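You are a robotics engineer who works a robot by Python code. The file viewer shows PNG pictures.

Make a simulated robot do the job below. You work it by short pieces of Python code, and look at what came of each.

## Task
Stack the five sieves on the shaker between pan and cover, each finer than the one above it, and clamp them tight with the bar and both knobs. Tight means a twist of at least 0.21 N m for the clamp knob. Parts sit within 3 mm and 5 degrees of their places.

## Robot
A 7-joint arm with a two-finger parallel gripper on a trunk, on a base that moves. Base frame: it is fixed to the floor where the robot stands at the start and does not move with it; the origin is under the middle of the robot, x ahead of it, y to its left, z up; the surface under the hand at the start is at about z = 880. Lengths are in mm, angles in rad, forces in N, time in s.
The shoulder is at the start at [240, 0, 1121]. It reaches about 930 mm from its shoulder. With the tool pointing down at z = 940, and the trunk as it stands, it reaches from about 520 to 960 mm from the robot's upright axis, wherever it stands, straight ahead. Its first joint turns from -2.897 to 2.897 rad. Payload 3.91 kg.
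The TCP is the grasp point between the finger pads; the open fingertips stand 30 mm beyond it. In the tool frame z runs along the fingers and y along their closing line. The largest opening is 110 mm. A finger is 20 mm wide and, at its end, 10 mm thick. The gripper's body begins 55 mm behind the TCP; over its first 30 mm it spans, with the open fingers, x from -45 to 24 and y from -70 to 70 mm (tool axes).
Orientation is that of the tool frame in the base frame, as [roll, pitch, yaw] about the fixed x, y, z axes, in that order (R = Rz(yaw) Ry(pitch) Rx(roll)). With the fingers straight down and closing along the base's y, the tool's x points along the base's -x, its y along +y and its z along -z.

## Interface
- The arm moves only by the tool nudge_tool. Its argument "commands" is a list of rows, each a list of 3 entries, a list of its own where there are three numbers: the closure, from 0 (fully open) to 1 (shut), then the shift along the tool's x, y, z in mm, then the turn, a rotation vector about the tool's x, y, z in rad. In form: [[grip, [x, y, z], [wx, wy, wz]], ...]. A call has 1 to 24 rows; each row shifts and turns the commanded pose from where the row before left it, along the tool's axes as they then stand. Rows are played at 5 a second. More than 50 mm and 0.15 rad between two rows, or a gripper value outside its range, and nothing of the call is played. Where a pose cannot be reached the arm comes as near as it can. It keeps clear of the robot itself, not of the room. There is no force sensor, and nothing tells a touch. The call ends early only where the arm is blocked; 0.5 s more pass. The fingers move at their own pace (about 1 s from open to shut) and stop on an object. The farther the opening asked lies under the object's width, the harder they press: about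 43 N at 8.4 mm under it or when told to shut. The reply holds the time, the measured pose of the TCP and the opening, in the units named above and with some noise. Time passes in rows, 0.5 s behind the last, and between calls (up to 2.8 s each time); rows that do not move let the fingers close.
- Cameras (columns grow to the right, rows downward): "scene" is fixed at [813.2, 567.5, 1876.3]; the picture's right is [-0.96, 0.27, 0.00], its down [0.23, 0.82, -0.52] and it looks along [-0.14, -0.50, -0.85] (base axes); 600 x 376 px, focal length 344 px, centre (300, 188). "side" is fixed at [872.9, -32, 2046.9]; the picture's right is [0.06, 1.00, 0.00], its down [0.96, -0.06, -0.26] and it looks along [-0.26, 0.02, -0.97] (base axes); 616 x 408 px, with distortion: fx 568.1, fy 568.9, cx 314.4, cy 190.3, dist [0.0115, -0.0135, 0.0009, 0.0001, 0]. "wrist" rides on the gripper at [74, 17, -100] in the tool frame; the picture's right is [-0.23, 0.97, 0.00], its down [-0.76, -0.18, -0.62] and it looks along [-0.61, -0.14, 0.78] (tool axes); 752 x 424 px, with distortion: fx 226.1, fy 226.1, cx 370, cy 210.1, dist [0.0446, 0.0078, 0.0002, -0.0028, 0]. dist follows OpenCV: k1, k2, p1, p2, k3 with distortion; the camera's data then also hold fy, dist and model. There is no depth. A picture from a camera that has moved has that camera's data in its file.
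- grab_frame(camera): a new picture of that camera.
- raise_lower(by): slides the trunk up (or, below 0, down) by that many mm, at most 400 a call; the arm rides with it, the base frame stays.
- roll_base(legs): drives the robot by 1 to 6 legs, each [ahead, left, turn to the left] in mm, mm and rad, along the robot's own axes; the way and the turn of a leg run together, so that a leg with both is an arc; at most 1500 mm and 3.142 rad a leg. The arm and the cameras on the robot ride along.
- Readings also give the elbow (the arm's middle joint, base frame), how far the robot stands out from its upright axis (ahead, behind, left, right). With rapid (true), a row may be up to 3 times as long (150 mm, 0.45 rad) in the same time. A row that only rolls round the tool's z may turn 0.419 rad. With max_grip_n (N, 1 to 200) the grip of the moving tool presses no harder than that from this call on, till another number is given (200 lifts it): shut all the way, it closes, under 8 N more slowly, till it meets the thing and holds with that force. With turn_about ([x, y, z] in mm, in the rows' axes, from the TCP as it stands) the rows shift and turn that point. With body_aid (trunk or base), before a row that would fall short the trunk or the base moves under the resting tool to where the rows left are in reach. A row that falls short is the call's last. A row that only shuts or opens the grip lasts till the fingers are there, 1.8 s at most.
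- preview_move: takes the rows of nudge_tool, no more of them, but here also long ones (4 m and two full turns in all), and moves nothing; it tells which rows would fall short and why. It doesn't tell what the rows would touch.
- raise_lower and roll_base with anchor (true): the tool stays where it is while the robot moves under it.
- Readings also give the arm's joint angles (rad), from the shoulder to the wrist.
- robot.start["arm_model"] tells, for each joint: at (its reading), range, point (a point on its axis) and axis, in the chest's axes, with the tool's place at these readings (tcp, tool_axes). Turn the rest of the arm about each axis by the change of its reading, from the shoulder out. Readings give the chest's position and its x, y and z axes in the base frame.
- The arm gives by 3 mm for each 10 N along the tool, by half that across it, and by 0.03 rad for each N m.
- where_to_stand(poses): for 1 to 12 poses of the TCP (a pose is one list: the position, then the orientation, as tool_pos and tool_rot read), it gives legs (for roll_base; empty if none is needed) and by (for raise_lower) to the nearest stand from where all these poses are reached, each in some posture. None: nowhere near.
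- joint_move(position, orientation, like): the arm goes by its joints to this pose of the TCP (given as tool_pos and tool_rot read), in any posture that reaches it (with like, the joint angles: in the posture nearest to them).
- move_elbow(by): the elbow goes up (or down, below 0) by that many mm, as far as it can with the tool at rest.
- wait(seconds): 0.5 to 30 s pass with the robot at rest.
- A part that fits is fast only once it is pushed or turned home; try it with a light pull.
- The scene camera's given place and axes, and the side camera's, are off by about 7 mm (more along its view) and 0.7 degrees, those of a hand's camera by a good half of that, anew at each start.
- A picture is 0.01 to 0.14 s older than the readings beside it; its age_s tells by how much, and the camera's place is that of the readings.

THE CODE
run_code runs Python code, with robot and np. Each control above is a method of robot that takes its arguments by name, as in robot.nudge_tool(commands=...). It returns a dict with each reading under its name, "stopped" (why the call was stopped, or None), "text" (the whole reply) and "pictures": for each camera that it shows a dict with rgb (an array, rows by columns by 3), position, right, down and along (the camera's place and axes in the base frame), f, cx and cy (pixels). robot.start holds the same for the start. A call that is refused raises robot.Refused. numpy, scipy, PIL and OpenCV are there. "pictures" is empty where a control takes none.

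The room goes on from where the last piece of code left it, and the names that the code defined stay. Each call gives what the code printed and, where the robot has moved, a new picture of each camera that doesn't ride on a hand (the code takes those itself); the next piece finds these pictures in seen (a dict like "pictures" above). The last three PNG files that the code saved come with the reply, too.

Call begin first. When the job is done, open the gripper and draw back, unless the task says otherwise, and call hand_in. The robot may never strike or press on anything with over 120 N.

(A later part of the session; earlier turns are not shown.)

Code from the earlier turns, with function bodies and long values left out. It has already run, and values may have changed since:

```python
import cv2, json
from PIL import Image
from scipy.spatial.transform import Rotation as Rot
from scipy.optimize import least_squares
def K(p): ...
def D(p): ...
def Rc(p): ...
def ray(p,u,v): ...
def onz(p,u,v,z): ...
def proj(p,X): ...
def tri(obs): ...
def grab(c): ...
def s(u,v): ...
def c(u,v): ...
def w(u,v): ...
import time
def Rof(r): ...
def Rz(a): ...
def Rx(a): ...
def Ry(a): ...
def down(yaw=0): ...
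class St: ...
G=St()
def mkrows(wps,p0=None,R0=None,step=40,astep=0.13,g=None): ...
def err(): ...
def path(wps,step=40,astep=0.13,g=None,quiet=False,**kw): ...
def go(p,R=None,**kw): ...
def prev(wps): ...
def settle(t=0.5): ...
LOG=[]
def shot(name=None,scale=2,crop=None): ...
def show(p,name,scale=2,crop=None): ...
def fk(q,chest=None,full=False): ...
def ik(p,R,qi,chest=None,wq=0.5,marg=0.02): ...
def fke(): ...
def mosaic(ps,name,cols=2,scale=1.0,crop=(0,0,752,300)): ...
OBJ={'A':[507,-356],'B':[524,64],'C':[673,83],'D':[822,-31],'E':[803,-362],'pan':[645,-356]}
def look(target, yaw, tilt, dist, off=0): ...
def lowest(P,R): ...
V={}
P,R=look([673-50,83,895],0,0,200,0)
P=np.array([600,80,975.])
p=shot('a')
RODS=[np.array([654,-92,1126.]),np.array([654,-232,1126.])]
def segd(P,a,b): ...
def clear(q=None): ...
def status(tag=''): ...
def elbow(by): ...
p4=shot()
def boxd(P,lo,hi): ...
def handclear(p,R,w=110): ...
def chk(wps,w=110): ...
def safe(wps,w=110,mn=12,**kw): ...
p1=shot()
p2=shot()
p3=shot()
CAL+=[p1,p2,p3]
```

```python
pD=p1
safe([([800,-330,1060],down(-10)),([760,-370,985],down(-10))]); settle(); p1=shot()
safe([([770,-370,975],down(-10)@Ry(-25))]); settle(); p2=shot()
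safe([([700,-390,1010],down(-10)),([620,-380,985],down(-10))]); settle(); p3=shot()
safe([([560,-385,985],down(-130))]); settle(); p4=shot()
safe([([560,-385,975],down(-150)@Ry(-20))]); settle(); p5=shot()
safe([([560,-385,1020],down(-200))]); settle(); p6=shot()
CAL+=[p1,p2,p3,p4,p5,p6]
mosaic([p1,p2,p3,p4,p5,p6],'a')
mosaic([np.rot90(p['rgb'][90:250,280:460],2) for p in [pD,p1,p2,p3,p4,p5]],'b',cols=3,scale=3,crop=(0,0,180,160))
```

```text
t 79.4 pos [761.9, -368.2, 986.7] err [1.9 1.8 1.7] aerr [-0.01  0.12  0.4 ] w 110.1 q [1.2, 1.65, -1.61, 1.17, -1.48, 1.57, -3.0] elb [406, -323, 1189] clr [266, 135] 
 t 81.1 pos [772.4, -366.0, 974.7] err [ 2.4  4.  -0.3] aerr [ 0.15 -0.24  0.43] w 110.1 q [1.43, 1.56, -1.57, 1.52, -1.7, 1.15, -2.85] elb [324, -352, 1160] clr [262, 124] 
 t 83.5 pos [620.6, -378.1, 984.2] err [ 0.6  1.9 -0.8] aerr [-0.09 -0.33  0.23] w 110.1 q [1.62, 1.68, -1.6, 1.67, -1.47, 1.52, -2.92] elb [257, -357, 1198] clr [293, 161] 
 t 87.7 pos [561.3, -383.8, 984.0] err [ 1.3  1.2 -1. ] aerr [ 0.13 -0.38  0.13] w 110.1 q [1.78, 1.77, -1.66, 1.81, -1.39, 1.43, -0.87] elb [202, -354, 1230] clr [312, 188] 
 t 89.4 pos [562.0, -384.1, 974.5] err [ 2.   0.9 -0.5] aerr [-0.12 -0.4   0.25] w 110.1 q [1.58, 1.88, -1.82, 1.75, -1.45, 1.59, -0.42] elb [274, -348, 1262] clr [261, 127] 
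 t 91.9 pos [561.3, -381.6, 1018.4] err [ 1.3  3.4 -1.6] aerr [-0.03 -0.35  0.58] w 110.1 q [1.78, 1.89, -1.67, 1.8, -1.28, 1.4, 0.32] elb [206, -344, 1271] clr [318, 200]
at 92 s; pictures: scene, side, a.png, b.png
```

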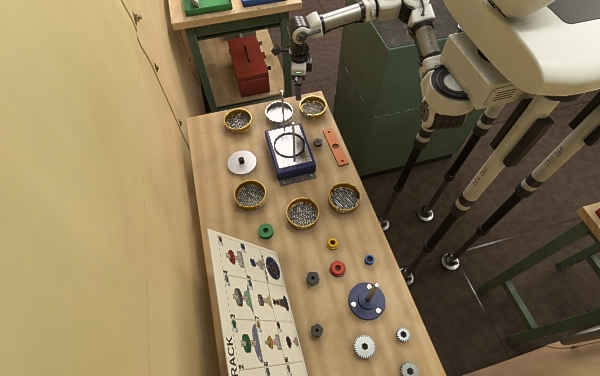

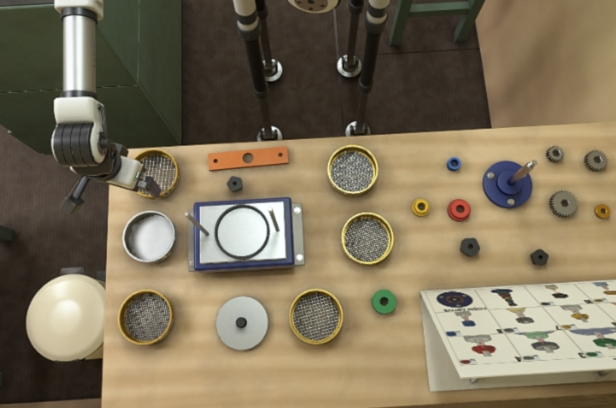

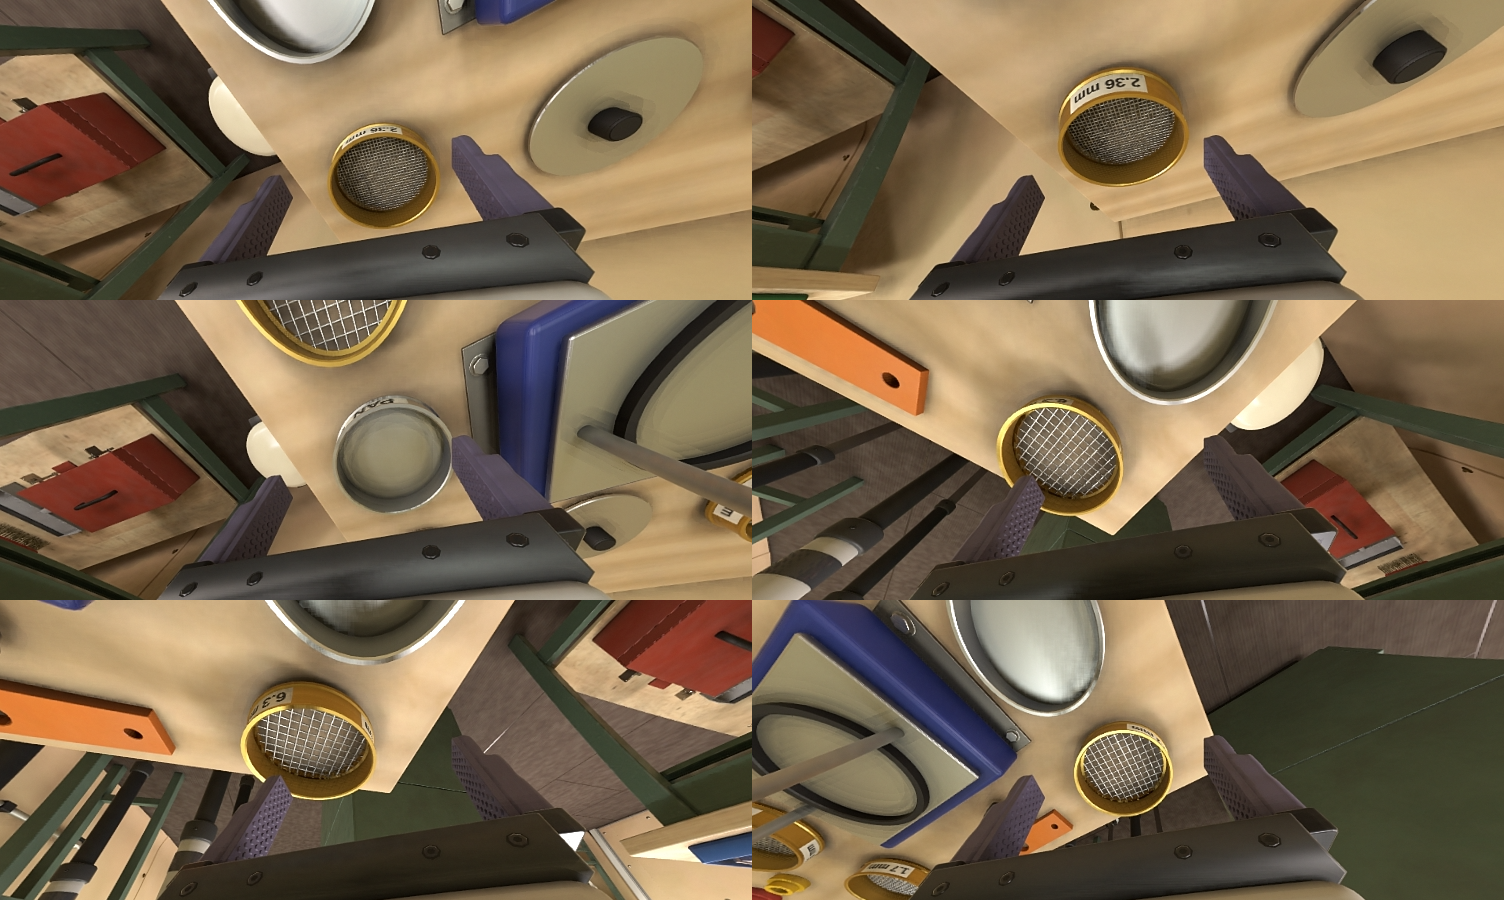

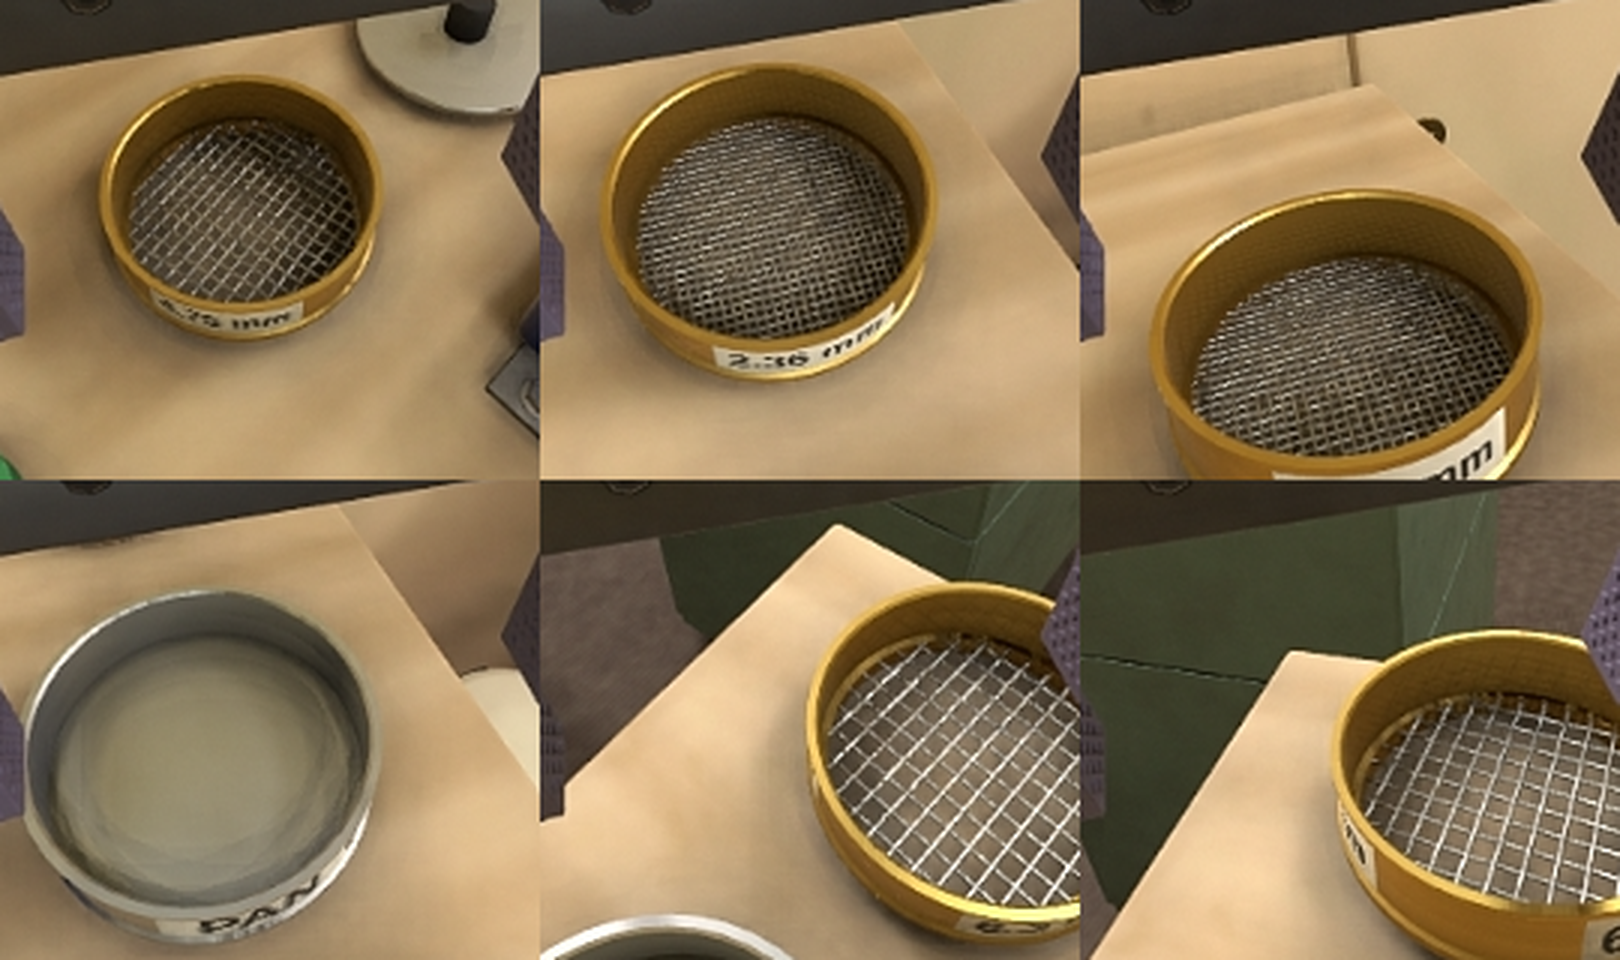

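```python
from scipy.ndimage import map_coordinates, gaussian_filter, gaussian_filter1d
from scipy.sparse import lil_matrix
def orth(M):
    U,_,Vt=np.linalg.svd(M); return U@Vt
mt=np.array([(p['position']-p['tp'])@p['tR'] for p in CAL]); print(mt.mean(0),mt.std(0))
RM0=orth(np.mean([p['tR'].T@Rc(p) for p in CAL],0)); TM0=mt.mean(0)
print(np.degrees([Rot.from_matrix(RM0.T@p['tR'].T@Rc(p)).as_rotvec() for p in CAL]).std(0))
def toolpose(p):
    R=orth(p['tR']+orth(Rc(p))@RM0.T); t=(p['tp']+p['position']-R@TM0)/2
    return t,R
KD=D(CAL[0]); F=226.1;CX=370.;CY=210.1
def pj(X,cp,cR,intr=(0,0,0)):
    Y=(X-cp)@cR; z=np.maximum(Y[:,2],1e-3); x=Y[:,0]/z;y=Y[:,1]/z;r2=x*x+y*y
    k=1+KD[0]*r2+KD[1]*r2*r2
    return np.c_[(F+intr[0])*(x*k+2*KD[2]*x*y+KD[3]*(r2+2*x*x))+CX+intr[1],(F+intr[0])*(y*k+KD[2]*(r2+2*y*y)+2*KD[3]*x*y)+CY+intr[2]]
HE=np.zeros(6); INTR=np.zeros(3)
def campose(p,he=None,dl=None):
    he=HE if he is None else he; dl=p.get('dl',np.zeros(6)) if dl is None else dl
    if 'T' not in p: p['T']=toolpose(p)
    t,R=p['T']; t=t+dl[:3]; R=Rot.from_rotvec(np.radians(dl[3:])).as_matrix()@R
    return t+R@(TM0+he[:3]), R@Rot.from_rotvec(np.radians(he[3:])).as_matrix()@RM0
GM=np.zeros((424,752),np.uint8)
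cv2.fillPoly(GM,[np.array([[0,424],[128,332],[180,264],[197,259],[238,203],[250,199],[270,174],[281,173],[295,196],[272,251],[481,219],[450,166],[450,135],[468,133],[484,152],[500,153],[552,207],[568,208],[588,230],[580,252],[597,272],[752,410],[752,424]])],1)
GM=cv2.dilate(GM,np.ones((7,7),np.uint8))
TH=np.radians(np.arange(0,360,4.)); CS=np.c_[np.cos(TH),np.sin(TH),0*TH]
def findedge(img,uv,n,rng,ratio=1.3,mn=4):
    # strongest rise of img along n
    s=np.arange(-rng-1,rng+1.01,0.25); tg=np.c_[-n[:,1],n[:,0]]
    prof=0
    for o in(-0.7,0,0.7):
        P=uv[:,None,:]+s[None,:,None]*n[:,None,:]+o*tg[:,None,:]
        prof=prof+map_coordinates(img,[P[...,1],P[...,0]],order=1,mode='nearest')/3
    g=gaussian_filter1d(prof,2.0,axis=1,order=1)*4
    gi=g[:,4:-4]; k=gi.argmax(1); i=np.arange(len(uv)); k2=k+4
    a,b,c=g[i,k2-1],g[i,k2],g[i,k2+1]; off=0.5*(a-c)/np.minimum(a-2*b+c,-1e-9)
    ok=(b>mn)&(k>0)&(k<gi.shape[1]-1)
    return s[k2]+np.clip(off,-1,1)*0.25,ok,b
def chan(p,wv):
    key=('ch',tuple(wv))
    if key not in p: p[key]=p['rgb'].astype(np.float32)@np.array(wv,np.float32)
    return p[key]
def inimg(uv,mask):
    ok=(uv[:,0]>6)&(uv[:,0]<745)&(uv[:,1]>5)&(uv[:,1]<418)
    ii=np.clip(uv,0,[751,423]).astype(int); return ok&(mask[ii[:,1],ii[:,0]]==0)
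PR={}
for k,v in OBJ.items(): PR[k+'x'],PR[k+'y']=v
PR.update(sz=905,sro=52,sri=49.5,panz=905,panro=52,ringx=651,ringy=-165,ringzt=938,ringzb=932,ringro=53,ringri=48,covx=824,covy=-174,covz=885,covr=52)
def overlay(p,curves,name=None,scale=2,crop=None,pts=None):
    im=cv2.resize(p['rgb'],None,fx=scale,fy=scale,interpolation=cv2.INTER_CUBIC)
    cp,cR=campose(p)
    for X in curves:
        X=np.atleast_2d(np.array(X,float)); f=((X-cp)@cR)[:,2]>20
        for u in pj(X[f],cp,cR,INTR):
            if abs(u).max()<2000: cv2.circle(im,tuple(np.round(((u+.5)*scale-.5)*16).astype(int)),14,(255,0,255),-1,cv2.LINE_AA,4)
    if pts is not None:
        for u in pts: cv2.circle(im,tuple(np.round(((u+.5)*scale-.5)*16).astype(int)),14,(0,255,255),-1,cv2.LINE_AA,4)
    if crop: im=im[int(crop[1]*scale):int(crop[3]*scale),int(crop[0]*scale):int(crop[2]*scale)]
    if name: Image.fromarray(im).save(name+'.png')
    return im
def circ(x,y,z,r): return np.array([x,y,z])+r*CS
def allc(P): return [circ(P[k+'x'],P[k+'y'],P['sz'],P['sro']) for k in OBJ]+[circ(P['ringx'],P['ringy'],P['ringzt'],P['ringro']),circ(P['covx'],P['covy'],P['covz'],P['covr'])]
mosaic([overlay(CAL[i],allc(PR),scale=1) for i in [0,5,10,12,15,17,18,19,21,23]],'a')
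```

```text
[  73.44   17.04 -100.02] [1.2  1.23 0.6 ]
[0.08 0.09 0.08]
at 92 s; pictures: a.png
```

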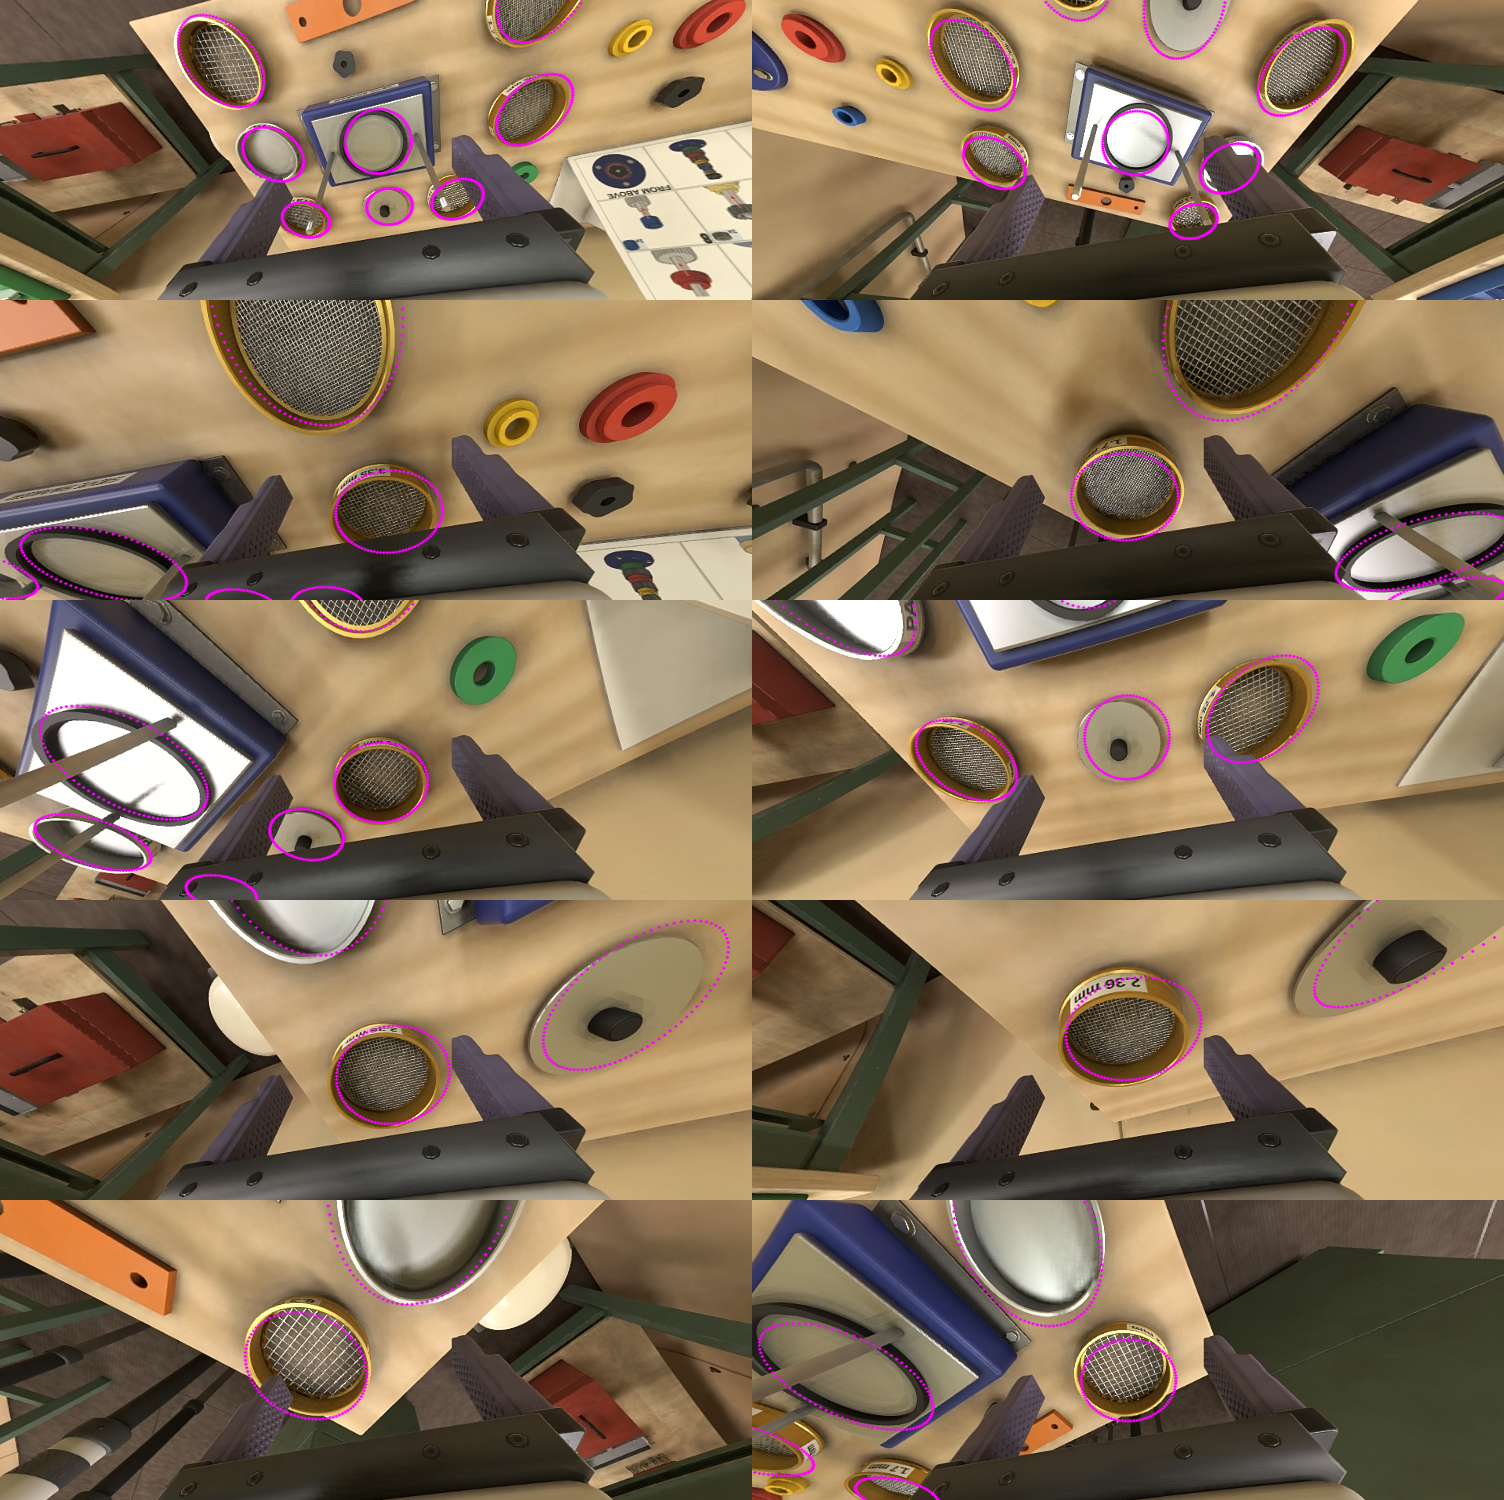

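```python
OB={0:dict(knob=(344,64),barR=(304,23),corner=(130,20),cov=(385,213),green=(524,173),yel=(632,39)),
1:dict(knob=(317,92),barC=(298,41),barR=(276,82),green=(575,83),corner=(186,157),cov=(425,200)),
2:dict(knob=(314,129),barC=(280,99),barL=(280,46),barR=(280,139)),
3:dict(knob=(325,159),barC=(292,150),barL=(270,112),barR=(307,176),cov=(484,121)),
4:dict(cov=(480,57),barC=(319,185),barL=(289,161),barR=(344,204)),
5:dict(barC=(354,201),barR=(385,204),knob=(374,186),yel=(140,74)),
6:dict(green=(174,63),knob=(402,180),barC=(394,202),barL=(364,206),barR=(422,197),yel=(208,183)),
7:dict(cov=(298,15),green=(220,163),knob=(425,162),barC=(427,187),barL=(402,204)),
8:dict(cov=(270,82),knob=(441,135),barR=(481,119),barL=(443,183)),
9:dict(cov=(278,142),knob=(440,100),barC=(476,108),barR=(478,59)),
10:dict(yel=(515,127),red=(641,114)),11:dict(yel=(488,31),green=(584,208)),
13:dict(yel=(190,136),red=(88,142),barC=(597,183),barR=(696,165),knob=(692,119)),
14:dict(barL=(546,81),yel=(222,209),red=(190,241)),15:dict(green=(482,72)),16:dict(green=(548,43),cov=(353,117)),17:dict(green=(666,50),cov=(367,151)),
18:dict(cov=(622,127)),19:dict(cov=(666,63)),21:dict(barR=(139,80),corner=(363,235)),22:dict(barR=(133,134),corner=(390,192)),23:dict(corner=(460,175),barR=(303,226))}
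names=sorted({k for o in OB.values() for k in o})
X0=np.array([tri([(CAL[i],*o[n]) for i,o in OB.items() if n in o])[0] for n in names])
def f(x):
    X=x[6:].reshape(-1,3);res=[x[:3]/3,x[3:6]/0.5]
    for i,o in OB.items():
        cp,cR=campose(CAL[i],x[:6]); res.append((pj(np.array([X[names.index(n)] for n in o]),cp,cR)-np.array(list(o.values()))).ravel())
    return np.concatenate(res)
sol=least_squares(f,np.r_[np.zeros(6),X0.ravel()],loss='soft_l1'); print(sol.x[:6],np.std(sol.fun),abs(sol.fun).max())
HE=sol.x[:6].copy(); PTS=dict(zip(names,sol.x[6:].reshape(-1,3))); print(PTS)
mosaic([overlay(CAL[i],allc(PR),scale=1) for i in [0,5,10,12,15,17,18,19,21,23]],'a')
```

```text
[-0.51  2.   -2.16  0.1  -0.59 -0.22] 1.7205028819525052 11.546227320252001
{'barC': array([ 488.13, -160.39,  889.3 ]), 'barL': array([482.22, -92.06, 882.06]), 'barR': array([ 491.3 , -229.89,  889.26]), 'corner': array([ 448.7 , -456.62,  878.94]), 'cov': array([ 829.86, -181.62,  905.56]), 'green': array([805.39, 103.45, 893.83]), 'knob': array([ 546.38, -188.37,  900.48]), 'red': array([627.76, 285.33, 889.01]), 'yel': array([617.98, 200.19, 889.  ])}
at 92 s; pictures: a.png
```

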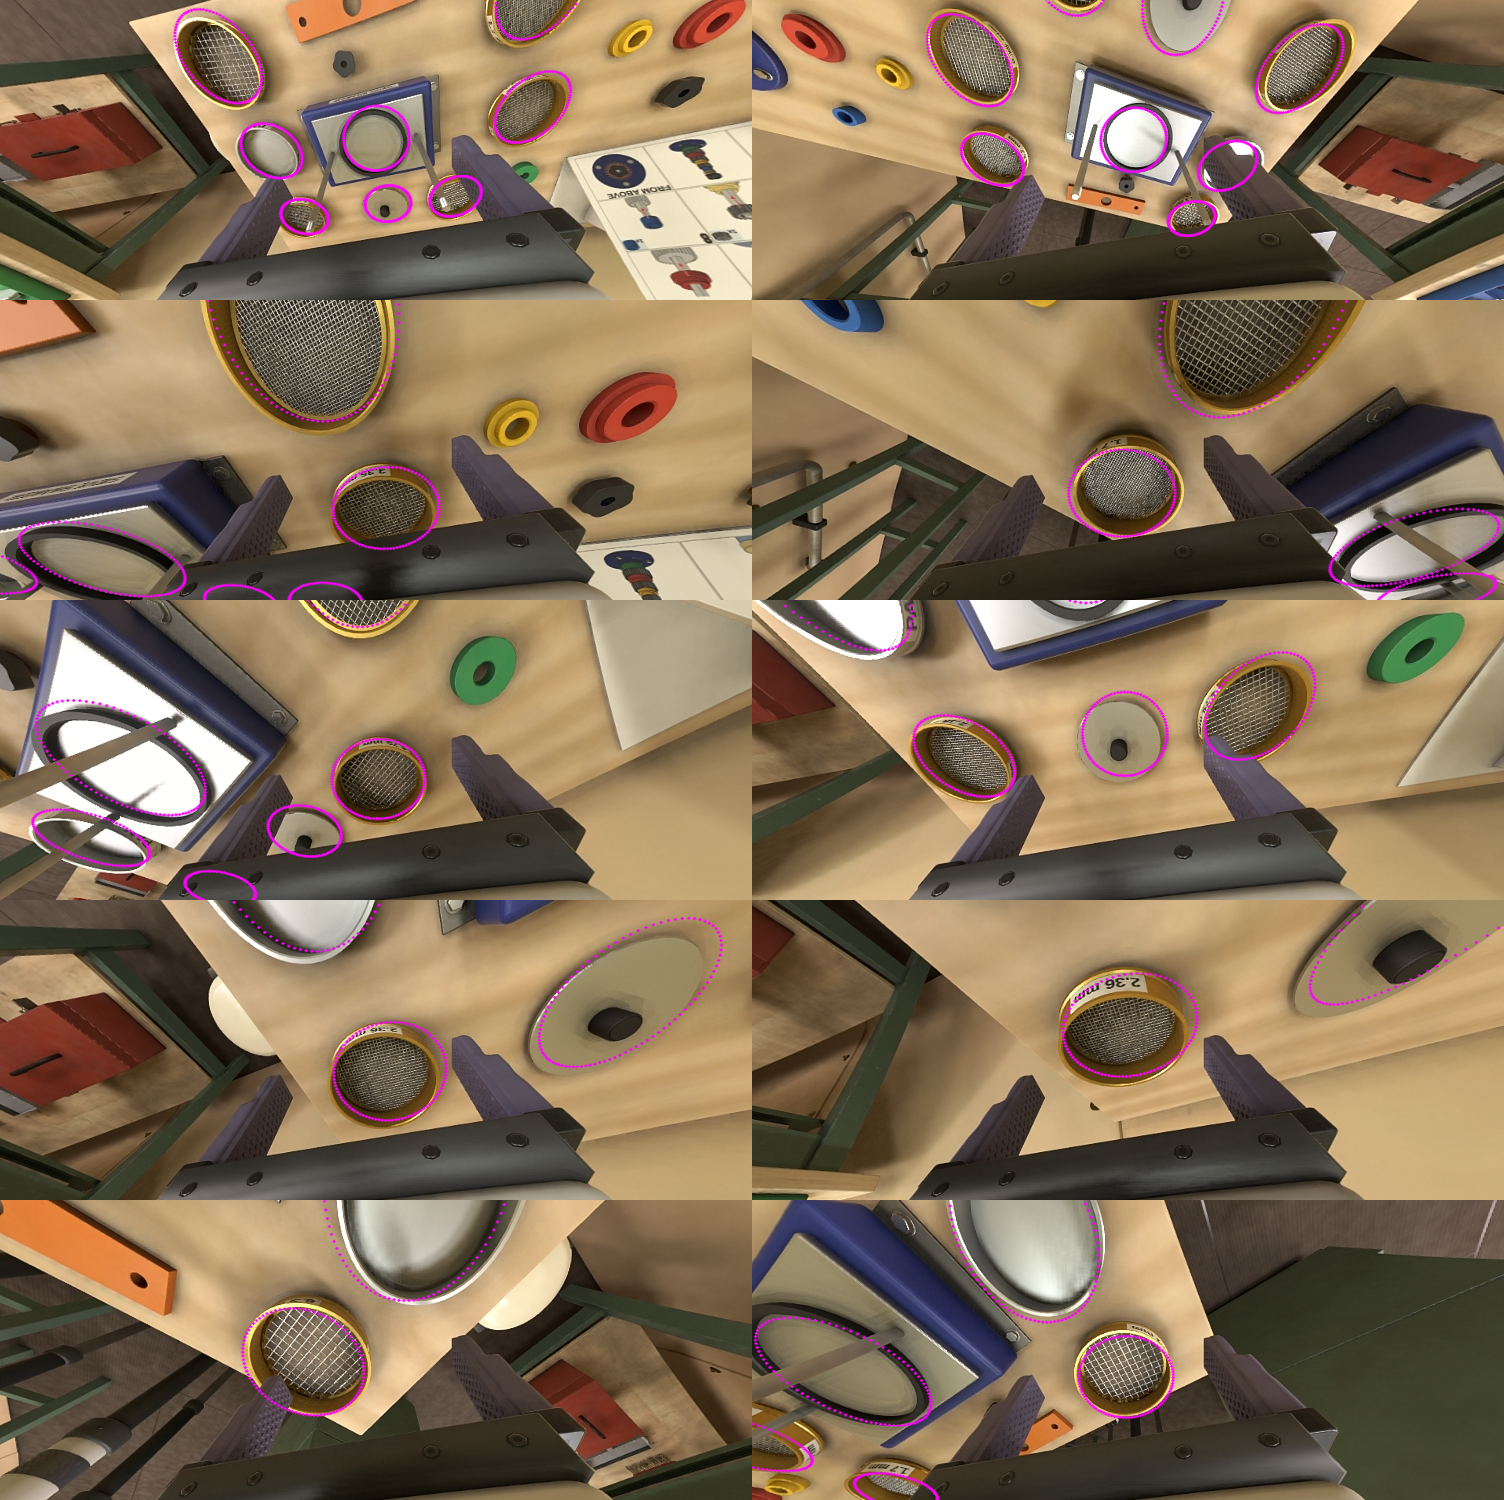

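```python
for k,v in OBJ.items(): PR[k+'x'],PR[k+'y']=v[0]+6,v[1]-6
PR.update(ringx=657,ringy=-170,covx=830,covy=-181,ringro=56,ringri=50,panri=49.5,covz=886)
BLUE=(-0.3,0,1.0); LUM=(0.33,0.34,0.33); NLUM=(-.33,-.34,-.33); GREY=(-0.8,0,1.0); NGREY=(0.8,0,-1.0)
# curve: name,(xkey,ykey,zkey,rkey),channel rising outward,side ('far': centre->point faces away from the camera)
CUR=[]
for k in 'ABCDE':
    CUR.append((k+'o',(k+'x',k+'y','sz','sro'),(-0.25,0,1.0),'far'))
    CUR.append((k+'i',(k+'x',k+'y','sz','sri'),(1.0,0,-1.0),'near'))
CUR+=[('pano',('panx','pany','panz','panro'),NGREY,'far'),('cov',('covx','covy','covz','covr'),NGREY,'far'),
('rot',('ringx','ringy','ringzt','ringro'),LUM,'far'),('rob',('ringx','ringy','ringzb','ringro'),LUM,'near'),
('rit',('ringx','ringy','ringzt','ringri'),NLUM,'near'),('rib',('ringx','ringy','ringzb','ringri'),NLUM,'far')]
def measure_circle(p,c,r,wv,side,rng,mask=None,cam=None,Rn=None,mn=4,sel=None):
    mask=GM if mask is None else mask
    cp,cR=campose(p) if cam is None else cam
    U=CS if Rn is None else CS@Rn.T
    X=c+r*U; d=X-cp; dn=d/np.linalg.norm(d,axis=1)[:,None]; s=(dn*U).sum(1)
    ok={'far':s>0.04,'near':s<-0.04,'all':s>-9}[side]&((dn@cR[:,2])>0.4)
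    if sel is not None: ok&=sel
    uv=pj(X,cp,cR,INTR); ok&=inimg(uv,mask)
    if ok.sum()<3: return None
    T=np.roll(U,-1,0)-np.roll(U,1,0)
    t=pj(X+0.5*T/np.linalg.norm(T,axis=1)[:,None],cp,cR,INTR)-uv; n=np.c_[-t[:,1],t[:,0]]; n/=np.linalg.norm(n,axis=1)[:,None]+1e-12
    o=pj(X+U,cp,cR,INTR)-uv; n*=np.sign((n*o).sum(1))[:,None]
    idx=np.where(ok)[0]; e,g,b=findedge(chan(p,wv),uv[idx],n[idx],rng,mn=mn)
    idx=idx[g]
    if len(idx)<3: return None
    return idx,uv[idx]+e[g,None]*n[idx],n[idx]
def BA(views,rng,free_dl=True,fs=0.4,fintr=False,curs=None):
    global HE,INTR
    curs=CUR if curs is None else curs
    keys=sorted({k for c in curs for k in c[1]}); M=[]
    for vi,p in enumerate(views):
        for nm,ks,wv,side in curs:
            v=[PR[k] for k in ks]; m=measure_circle(p,np.array(v[:3]),v[3],wv,side,rng)
            if m: M.append((vi,nm,[keys.index(k) for k in ks],*m))
    nk=len(keys); nv=len(views)
    x0=np.r_[[PR[k] for k in keys],HE,INTR,np.concatenate([p.get('dl',np.zeros(6)) for p in views])]
    def res(x):
        he=x[nk:nk+6]; it=x[nk+6:nk+9]; dl=x[nk+9:].reshape(-1,6); cams=[campose(p,he,d) for p,d in zip(views,dl)]
        return [((pj(x[ki[:3]]+x[ki[3]]*CS[idx],*cams[vi],it)-uv)*n).sum(1) for vi,nm,ki,idx,uv,n in M]
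    sg=np.array([.7,.7,.6,.08,.08,.08])*(1 if free_dl else 0.01)
    def f(x):
        r=np.concatenate(res(x)); r=np.sign(r)*np.sqrt(np.log1p((r/fs)**2))*0.5
        return np.r_[r,(x[nk+9:].reshape(-1,6)/sg).ravel(),x[nk:nk+3]/3,x[nk+3:nk+6]/0.5,x[nk+6:nk+9]/(1 if fintr else 0.001),(x[:nk]-x0[:nk])/20]
    N=sum(len(m[3]) for m in M); S=lil_matrix((N+6*nv+9+nk,len(x0)),dtype=int); a=0
    for vi,nm,ki,idx,uv,n in M:
        b=a+len(idx); S[a:b,ki]=1; S[a:b,nk:nk+9]=1; S[a:b,nk+9+6*vi:nk+15+6*vi]=1; a=b
    for j in range(6*nv): S[a+j,nk+9+j]=1
    for j in range(9): S[a+6*nv+j,nk+j]=1
    for j in range(nk): S[a+6*nv+9+j,j]=1
    from scipy.optimize._numdiff import approx_derivative,group_columns
    grp=group_columns(S); x=x0
    for it in range(12):
        r=f(x); J=approx_derivative(f,x,method='2-point',abs_step=1e-4,sparsity=(S,grp))
        # IRLS with linear residuals
        def fl(x): return np.r_[np.concatenate(res(x)),f(x)[N:]]
        break
    x=x0.copy()
    def fl(x): return np.r_[np.concatenate(res(x)),(x[nk+9:].reshape(-1,6)/sg).ravel(),x[nk:nk+3]/3,x[nk+3:nk+6]/0.5,x[nk+6:nk+9]/(1 if fintr else 0.001),(x[:nk]-x0[:nk])/20]
    J=approx_derivative(fl,x,method='2-point',abs_step=1e-4,sparsity=(S,grp)).toarray()
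    for it in range(15):
        r=fl(x); w=np.ones(len(r)); w[:N]=1/(1+(r[:N]/fs)**2)/0.7**2
        H=J.T@(J*w[:,None]); x=x-np.linalg.solve(H,J.T@(w*r))
    sd=np.sqrt(np.diag(np.linalg.inv(H)))
    for k,v in zip(keys,x): PR[k]=v
    HE=x[nk:nk+6].copy(); INTR=x[nk+6:nk+9].copy()
    for p,d in zip(views,x[nk+9:].reshape(-1,6)): p['dl']=d
    r=fl(x)[:N]; print('N',N,'med',np.median(abs(r)).round(3),'HE',HE,'sd',sd[nk:nk+6],'intr',INTR)
    return M,res(x)
t0=time.time()
for rng_,fd,fs in[(6,False,2),(4,False,1),(3,True,.7),(2,True,.4),(1.5,True,.3)]:
    M,rs=BA(CAL,rng_,fd,fs)
print(time.time()-t0,{k:round(float(v),2) for k,v in PR.items()})
print(np.array([p['dl'] for p in CAL]))
mosaic([overlay(CAL[i],[],scale=1,pts=np.vstack([m[4] for m in M if m[0]==i])) for i in [0,5,10,12,15,17,18,19,21,23]],'a')
```

```text
N 6733 med 0.501 HE [-2.28  3.04 -2.41  0.11 -0.24 -0.15] sd [0.05 0.05 0.25 0.01 0.01 0.01] intr [ 0. -0.  0.]
N 6800 med 0.393 HE [-2.6   2.99 -3.42  0.1  -0.24 -0.14] sd [0.05 0.04 0.21 0.01 0.01 0.01] intr [ 0. -0. -0.]
N 6629 med 0.181 HE [-3.09  3.12 -4.5   0.13 -0.15 -0.2 ] sd [0.2  0.18 1.24 0.02 0.03 0.05] intr [ 0. -0. -0.]
N 6495 med 0.153 HE [-2.99  3.09 -4.34  0.12 -0.17 -0.19] sd [0.2  0.19 1.24 0.02 0.03 0.05] intr [ 0. -0. -0.]
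N 6475 med 0.145 HE [-2.98  3.1  -4.31  0.12 -0.18 -0.19] sd [0.21 0.19 1.24 0.02 0.03 0.05] intr [ 0. -0. -0.]
14.559661388397217 {'Ax': 514.85, 'Ay': -359.32, 'Bx': 531.81, 'By': 60.86, 'Cx': 678.82, 'Cy': 79.78, 'Dx': 827.72, 'Dy': -33.73, 'Ex': 808.71, 'Ey': -369.54, 'panx': 649.13, 'pany': -364.37, 'sz': 911.34, 'sro': 49.22, 'sri': 48.53, 'panz': 911.84, 'panro': 52.75, 'ringx': 657.61, 'ringy': -170.28, 'ringzt': 945.83, 'ringzb': 938.14, 'ringro': 54.79, 'ringri': 49.0, 'covx': 831.47, 'covy': -181.66, 'covz': 889.61, 'covr': 51.72, 'panri': 49.5}
[[ 0.66  0.05  0.29  0.05 -0.11  0.07]
 [-0.21 -0.19 -0.16  0.01  0.01  0.03]
 [ 0.47 -0.32  0.13 -0.   -0.06  0.04]
 [ 0.42  0.22  0.02 -0.01 -0.02 -0.05]
 [ 0.63 -0.05  0.3   0.01 -0.04 -0.05]
 [-0.27 -0.17 -0.11  0.07  0.   -0.02]
 [ 0.39 -0.15  0.23  0.04 -0.05  0.08]
 [-0.53  0.46 -0.14  0.04 -0.06  0.02]
 [-0.53  0.65  0.4   0.02 -0.03  0.03]
 [ 0.16 -0.27 -0.39 -0.07 -0.05  0.02]
 [-0.49  0.34  0.12  0.06  0.04 -0.01]
 [ 0.68 -0.34 -0.64  0.02 -0.02  0.03]
 [-0.6  -0.43 -0.1   0.02  0.04  0.04]
 [-0.29  0.44  0.31  0.02  0.   -0.01]
 [ 0.06  0.35 -0.32 -0.02  0.02  0.01]
 [ 0.3  -0.44  0.11  0.07 -0.09 -0.12]
 [-0.63 -0.12 -0.24  0.04 -0.01  0.02]
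 [-0.23  0.41  1.09  0.02 -0.06 -0.01]
 [ 0.59 -0.09 -0.08 -0.05 -0.03 -0.04]
 [-0.65 -0.08 -0.17 -0.   -0.01 -0.  ]
 [-1.   -0.03  0.03 -0.02 -0.01 -0.02]
 [-0.13  0.34 -0.42  0.   -0.03 -0.01]
 [-0.2   0.01  0.    0.02 -0.02 -0.05]
 [ 1.39 -0.58 -0.28  0.05 -0.04 -0.  ]]
at 92 s; pictures: a.png
```

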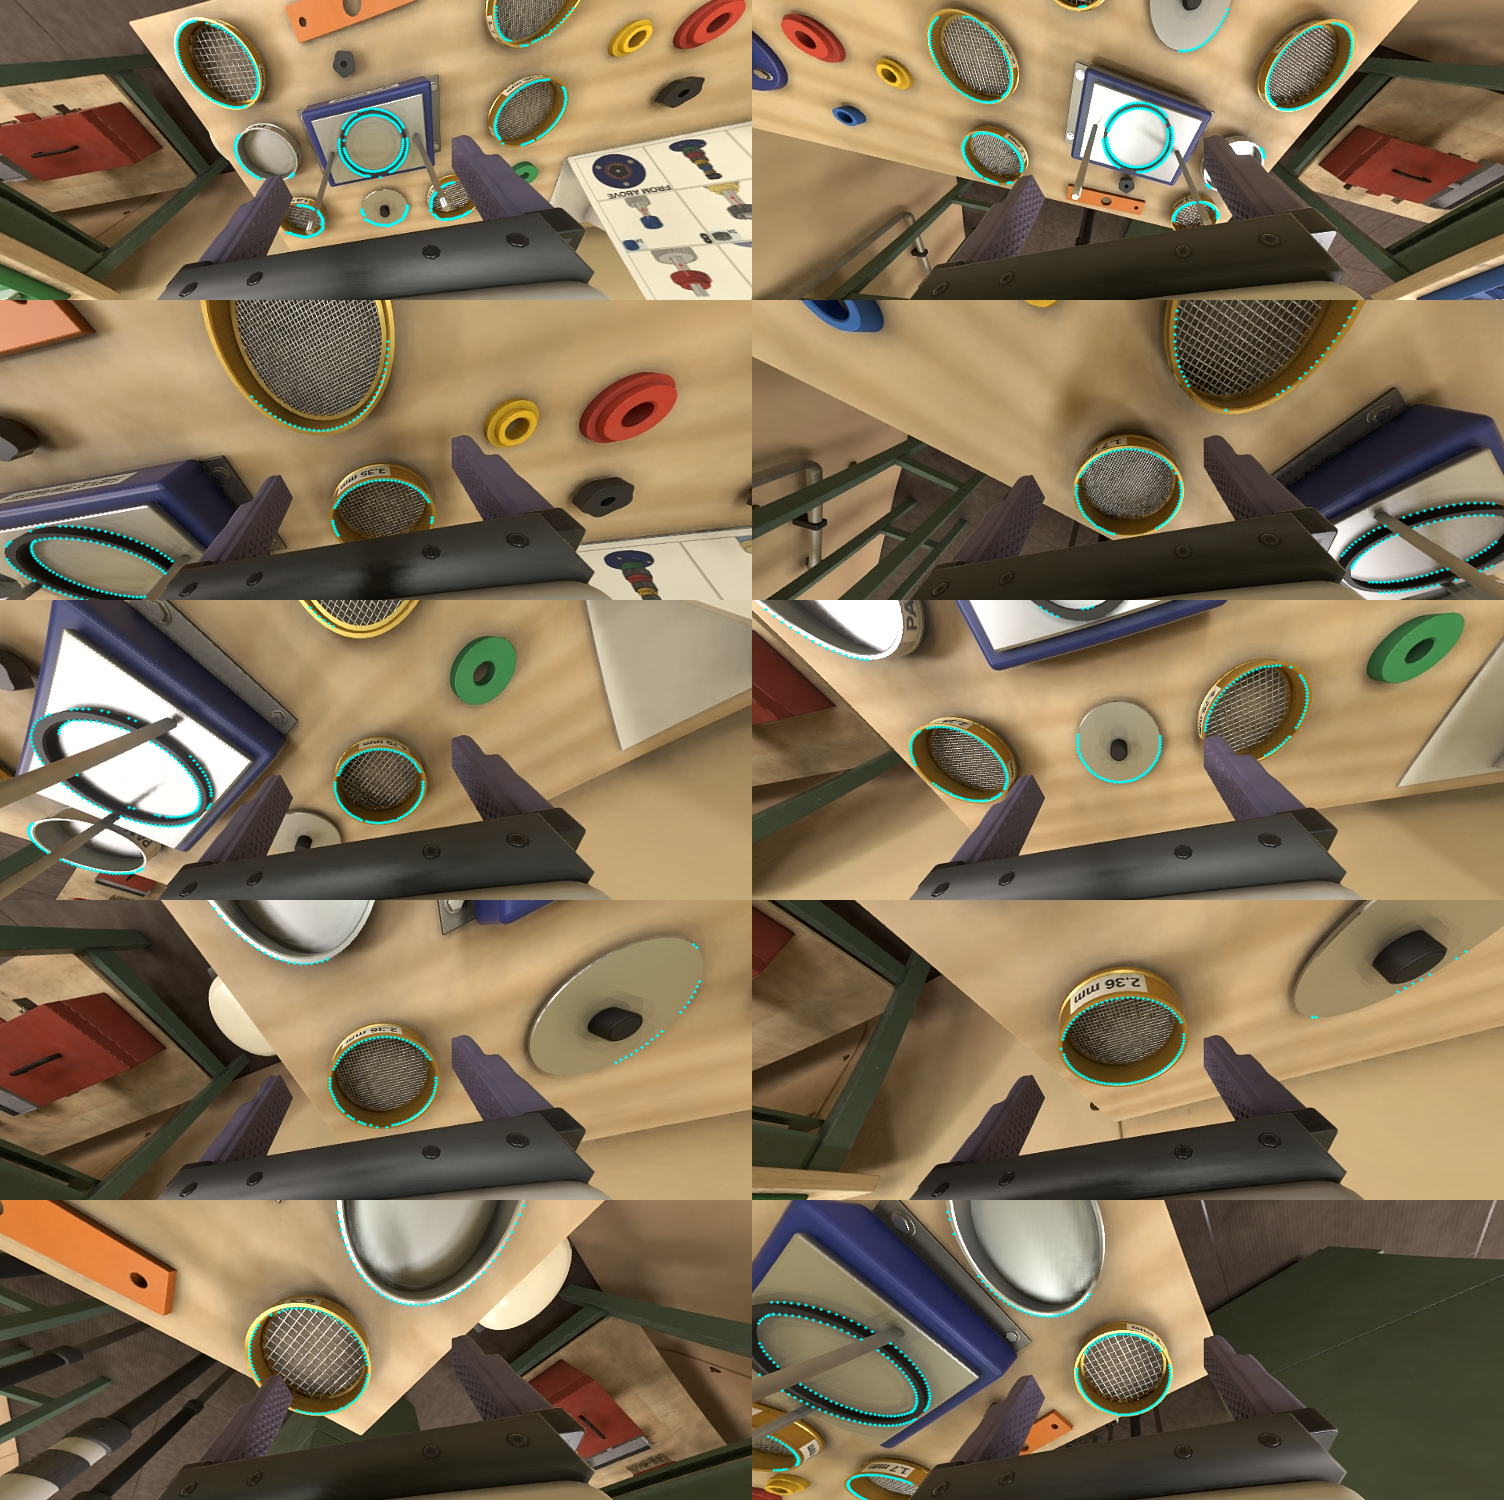

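```python
PR['sro']=52.2
for i,cu in enumerate(CUR):
    if cu[0][1:]=='o' and cu[0][0] in 'ABCDE': CUR[i]=(cu[0],cu[1],(-0.5,0,1.0),'far')
for rng_,fd,fs in[(1.5,True,.4),(1.5,True,.3)]:
    M,rs=BA(CAL,rng_,fd,fs)
print({k:round(float(v),2) for k,v in PR.items()})
for nm in [c[0] for c in CUR]:
    r=np.concatenate([x for m,x in zip(M,rs) if m[1]==nm]); print(nm,len(r),np.median(r).round(2),np.median(abs(r)).round(2),end='; ')
def line(a,b,n=20): return np.linspace(np.array(a,float),np.array(b,float),n)
def tool2w(p,X):
    t,R=p['T']; dl=p.get('dl',np.zeros(6)); R=Rot.from_rotvec(np.radians(dl[3:])).as_matrix()@R; return np.array(X)@R.T+t+dl[:3]
def fingers(w):
    L=[]
    for s_ in(-1,1):
        y=s_*w/2
        L+=[line([10,y,30],[10,y,-20],11),line([-10,y,30],[-10,y,-20],11),line([10,y,30],[-10,y,30],5),line([10,y,30],[10,y+s_*10,30],3)]
    return np.vstack(L)
p=CAL[17]
overlay(p,[tool2w(p,fingers(110))],'a',5,(220,110,540,270))
p=CAL[19]
overlay(p,[circ(PR['Ex'],PR['Ey'],PR['sz'],PR['sro'])[::2],circ(PR['Ex'],PR['Ey'],PR['sz'],PR['sri'])[::2]],'b',9,(295,55,450,195))
show(CAL[10],'c',6,(180,0,420,150))
```

```text
N 6194 med 0.139 HE [-2.86  3.23 -3.64  0.15 -0.2  -0.18] sd [0.21 0.19 1.24 0.02 0.03 0.05] intr [ 0. -0. -0.]
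N 6250 med 0.131 HE [-2.89  3.21 -3.47  0.14 -0.2  -0.17] sd [0.21 0.19 1.24 0.02 0.03 0.05] intr [ 0. -0. -0.]
{'Ax': 514.65, 'Ay': -359.14, 'Bx': 531.9, 'By': 61.11, 'Cx': 678.96, 'Cy': 79.73, 'Dx': 827.91, 'Dy': -33.76, 'Ex': 809.06, 'Ey': -369.32, 'panx': 648.98, 'pany': -364.47, 'sz': 911.36, 'sro': 52.66, 'sri': 48.98, 'panz': 911.37, 'panro': 52.7, 'ringx': 657.42, 'ringy': -170.4, 'ringzt': 945.03, 'ringzb': 937.53, 'ringro': 54.81, 'ringri': 48.98, 'covx': 831.19, 'covy': -181.81, 'covz': 888.86, 'covr': 51.63, 'panri': 49.5}
Ao 182 0.06 0.5; Ai 289 0.07 0.18; Bo 342 -0.04 0.24; Bi 346 0.03 0.1; Co 324 0.05 0.17; Ci 333 -0.01 0.12; Do 367 -0.04 0.13; Di 309 0.02 0.13; Eo 294 -0.01 0.18; Ei 336 0.0 0.14; pano 480 0.01 0.1; cov 509 0.02 0.15; rot 624 -0.02 0.11; rob 425 0.03 0.09; rit 458 -0.05 0.12; rib 632 0.06 0.09;
at 92 s; pictures: a.png, b.png, c.png
```

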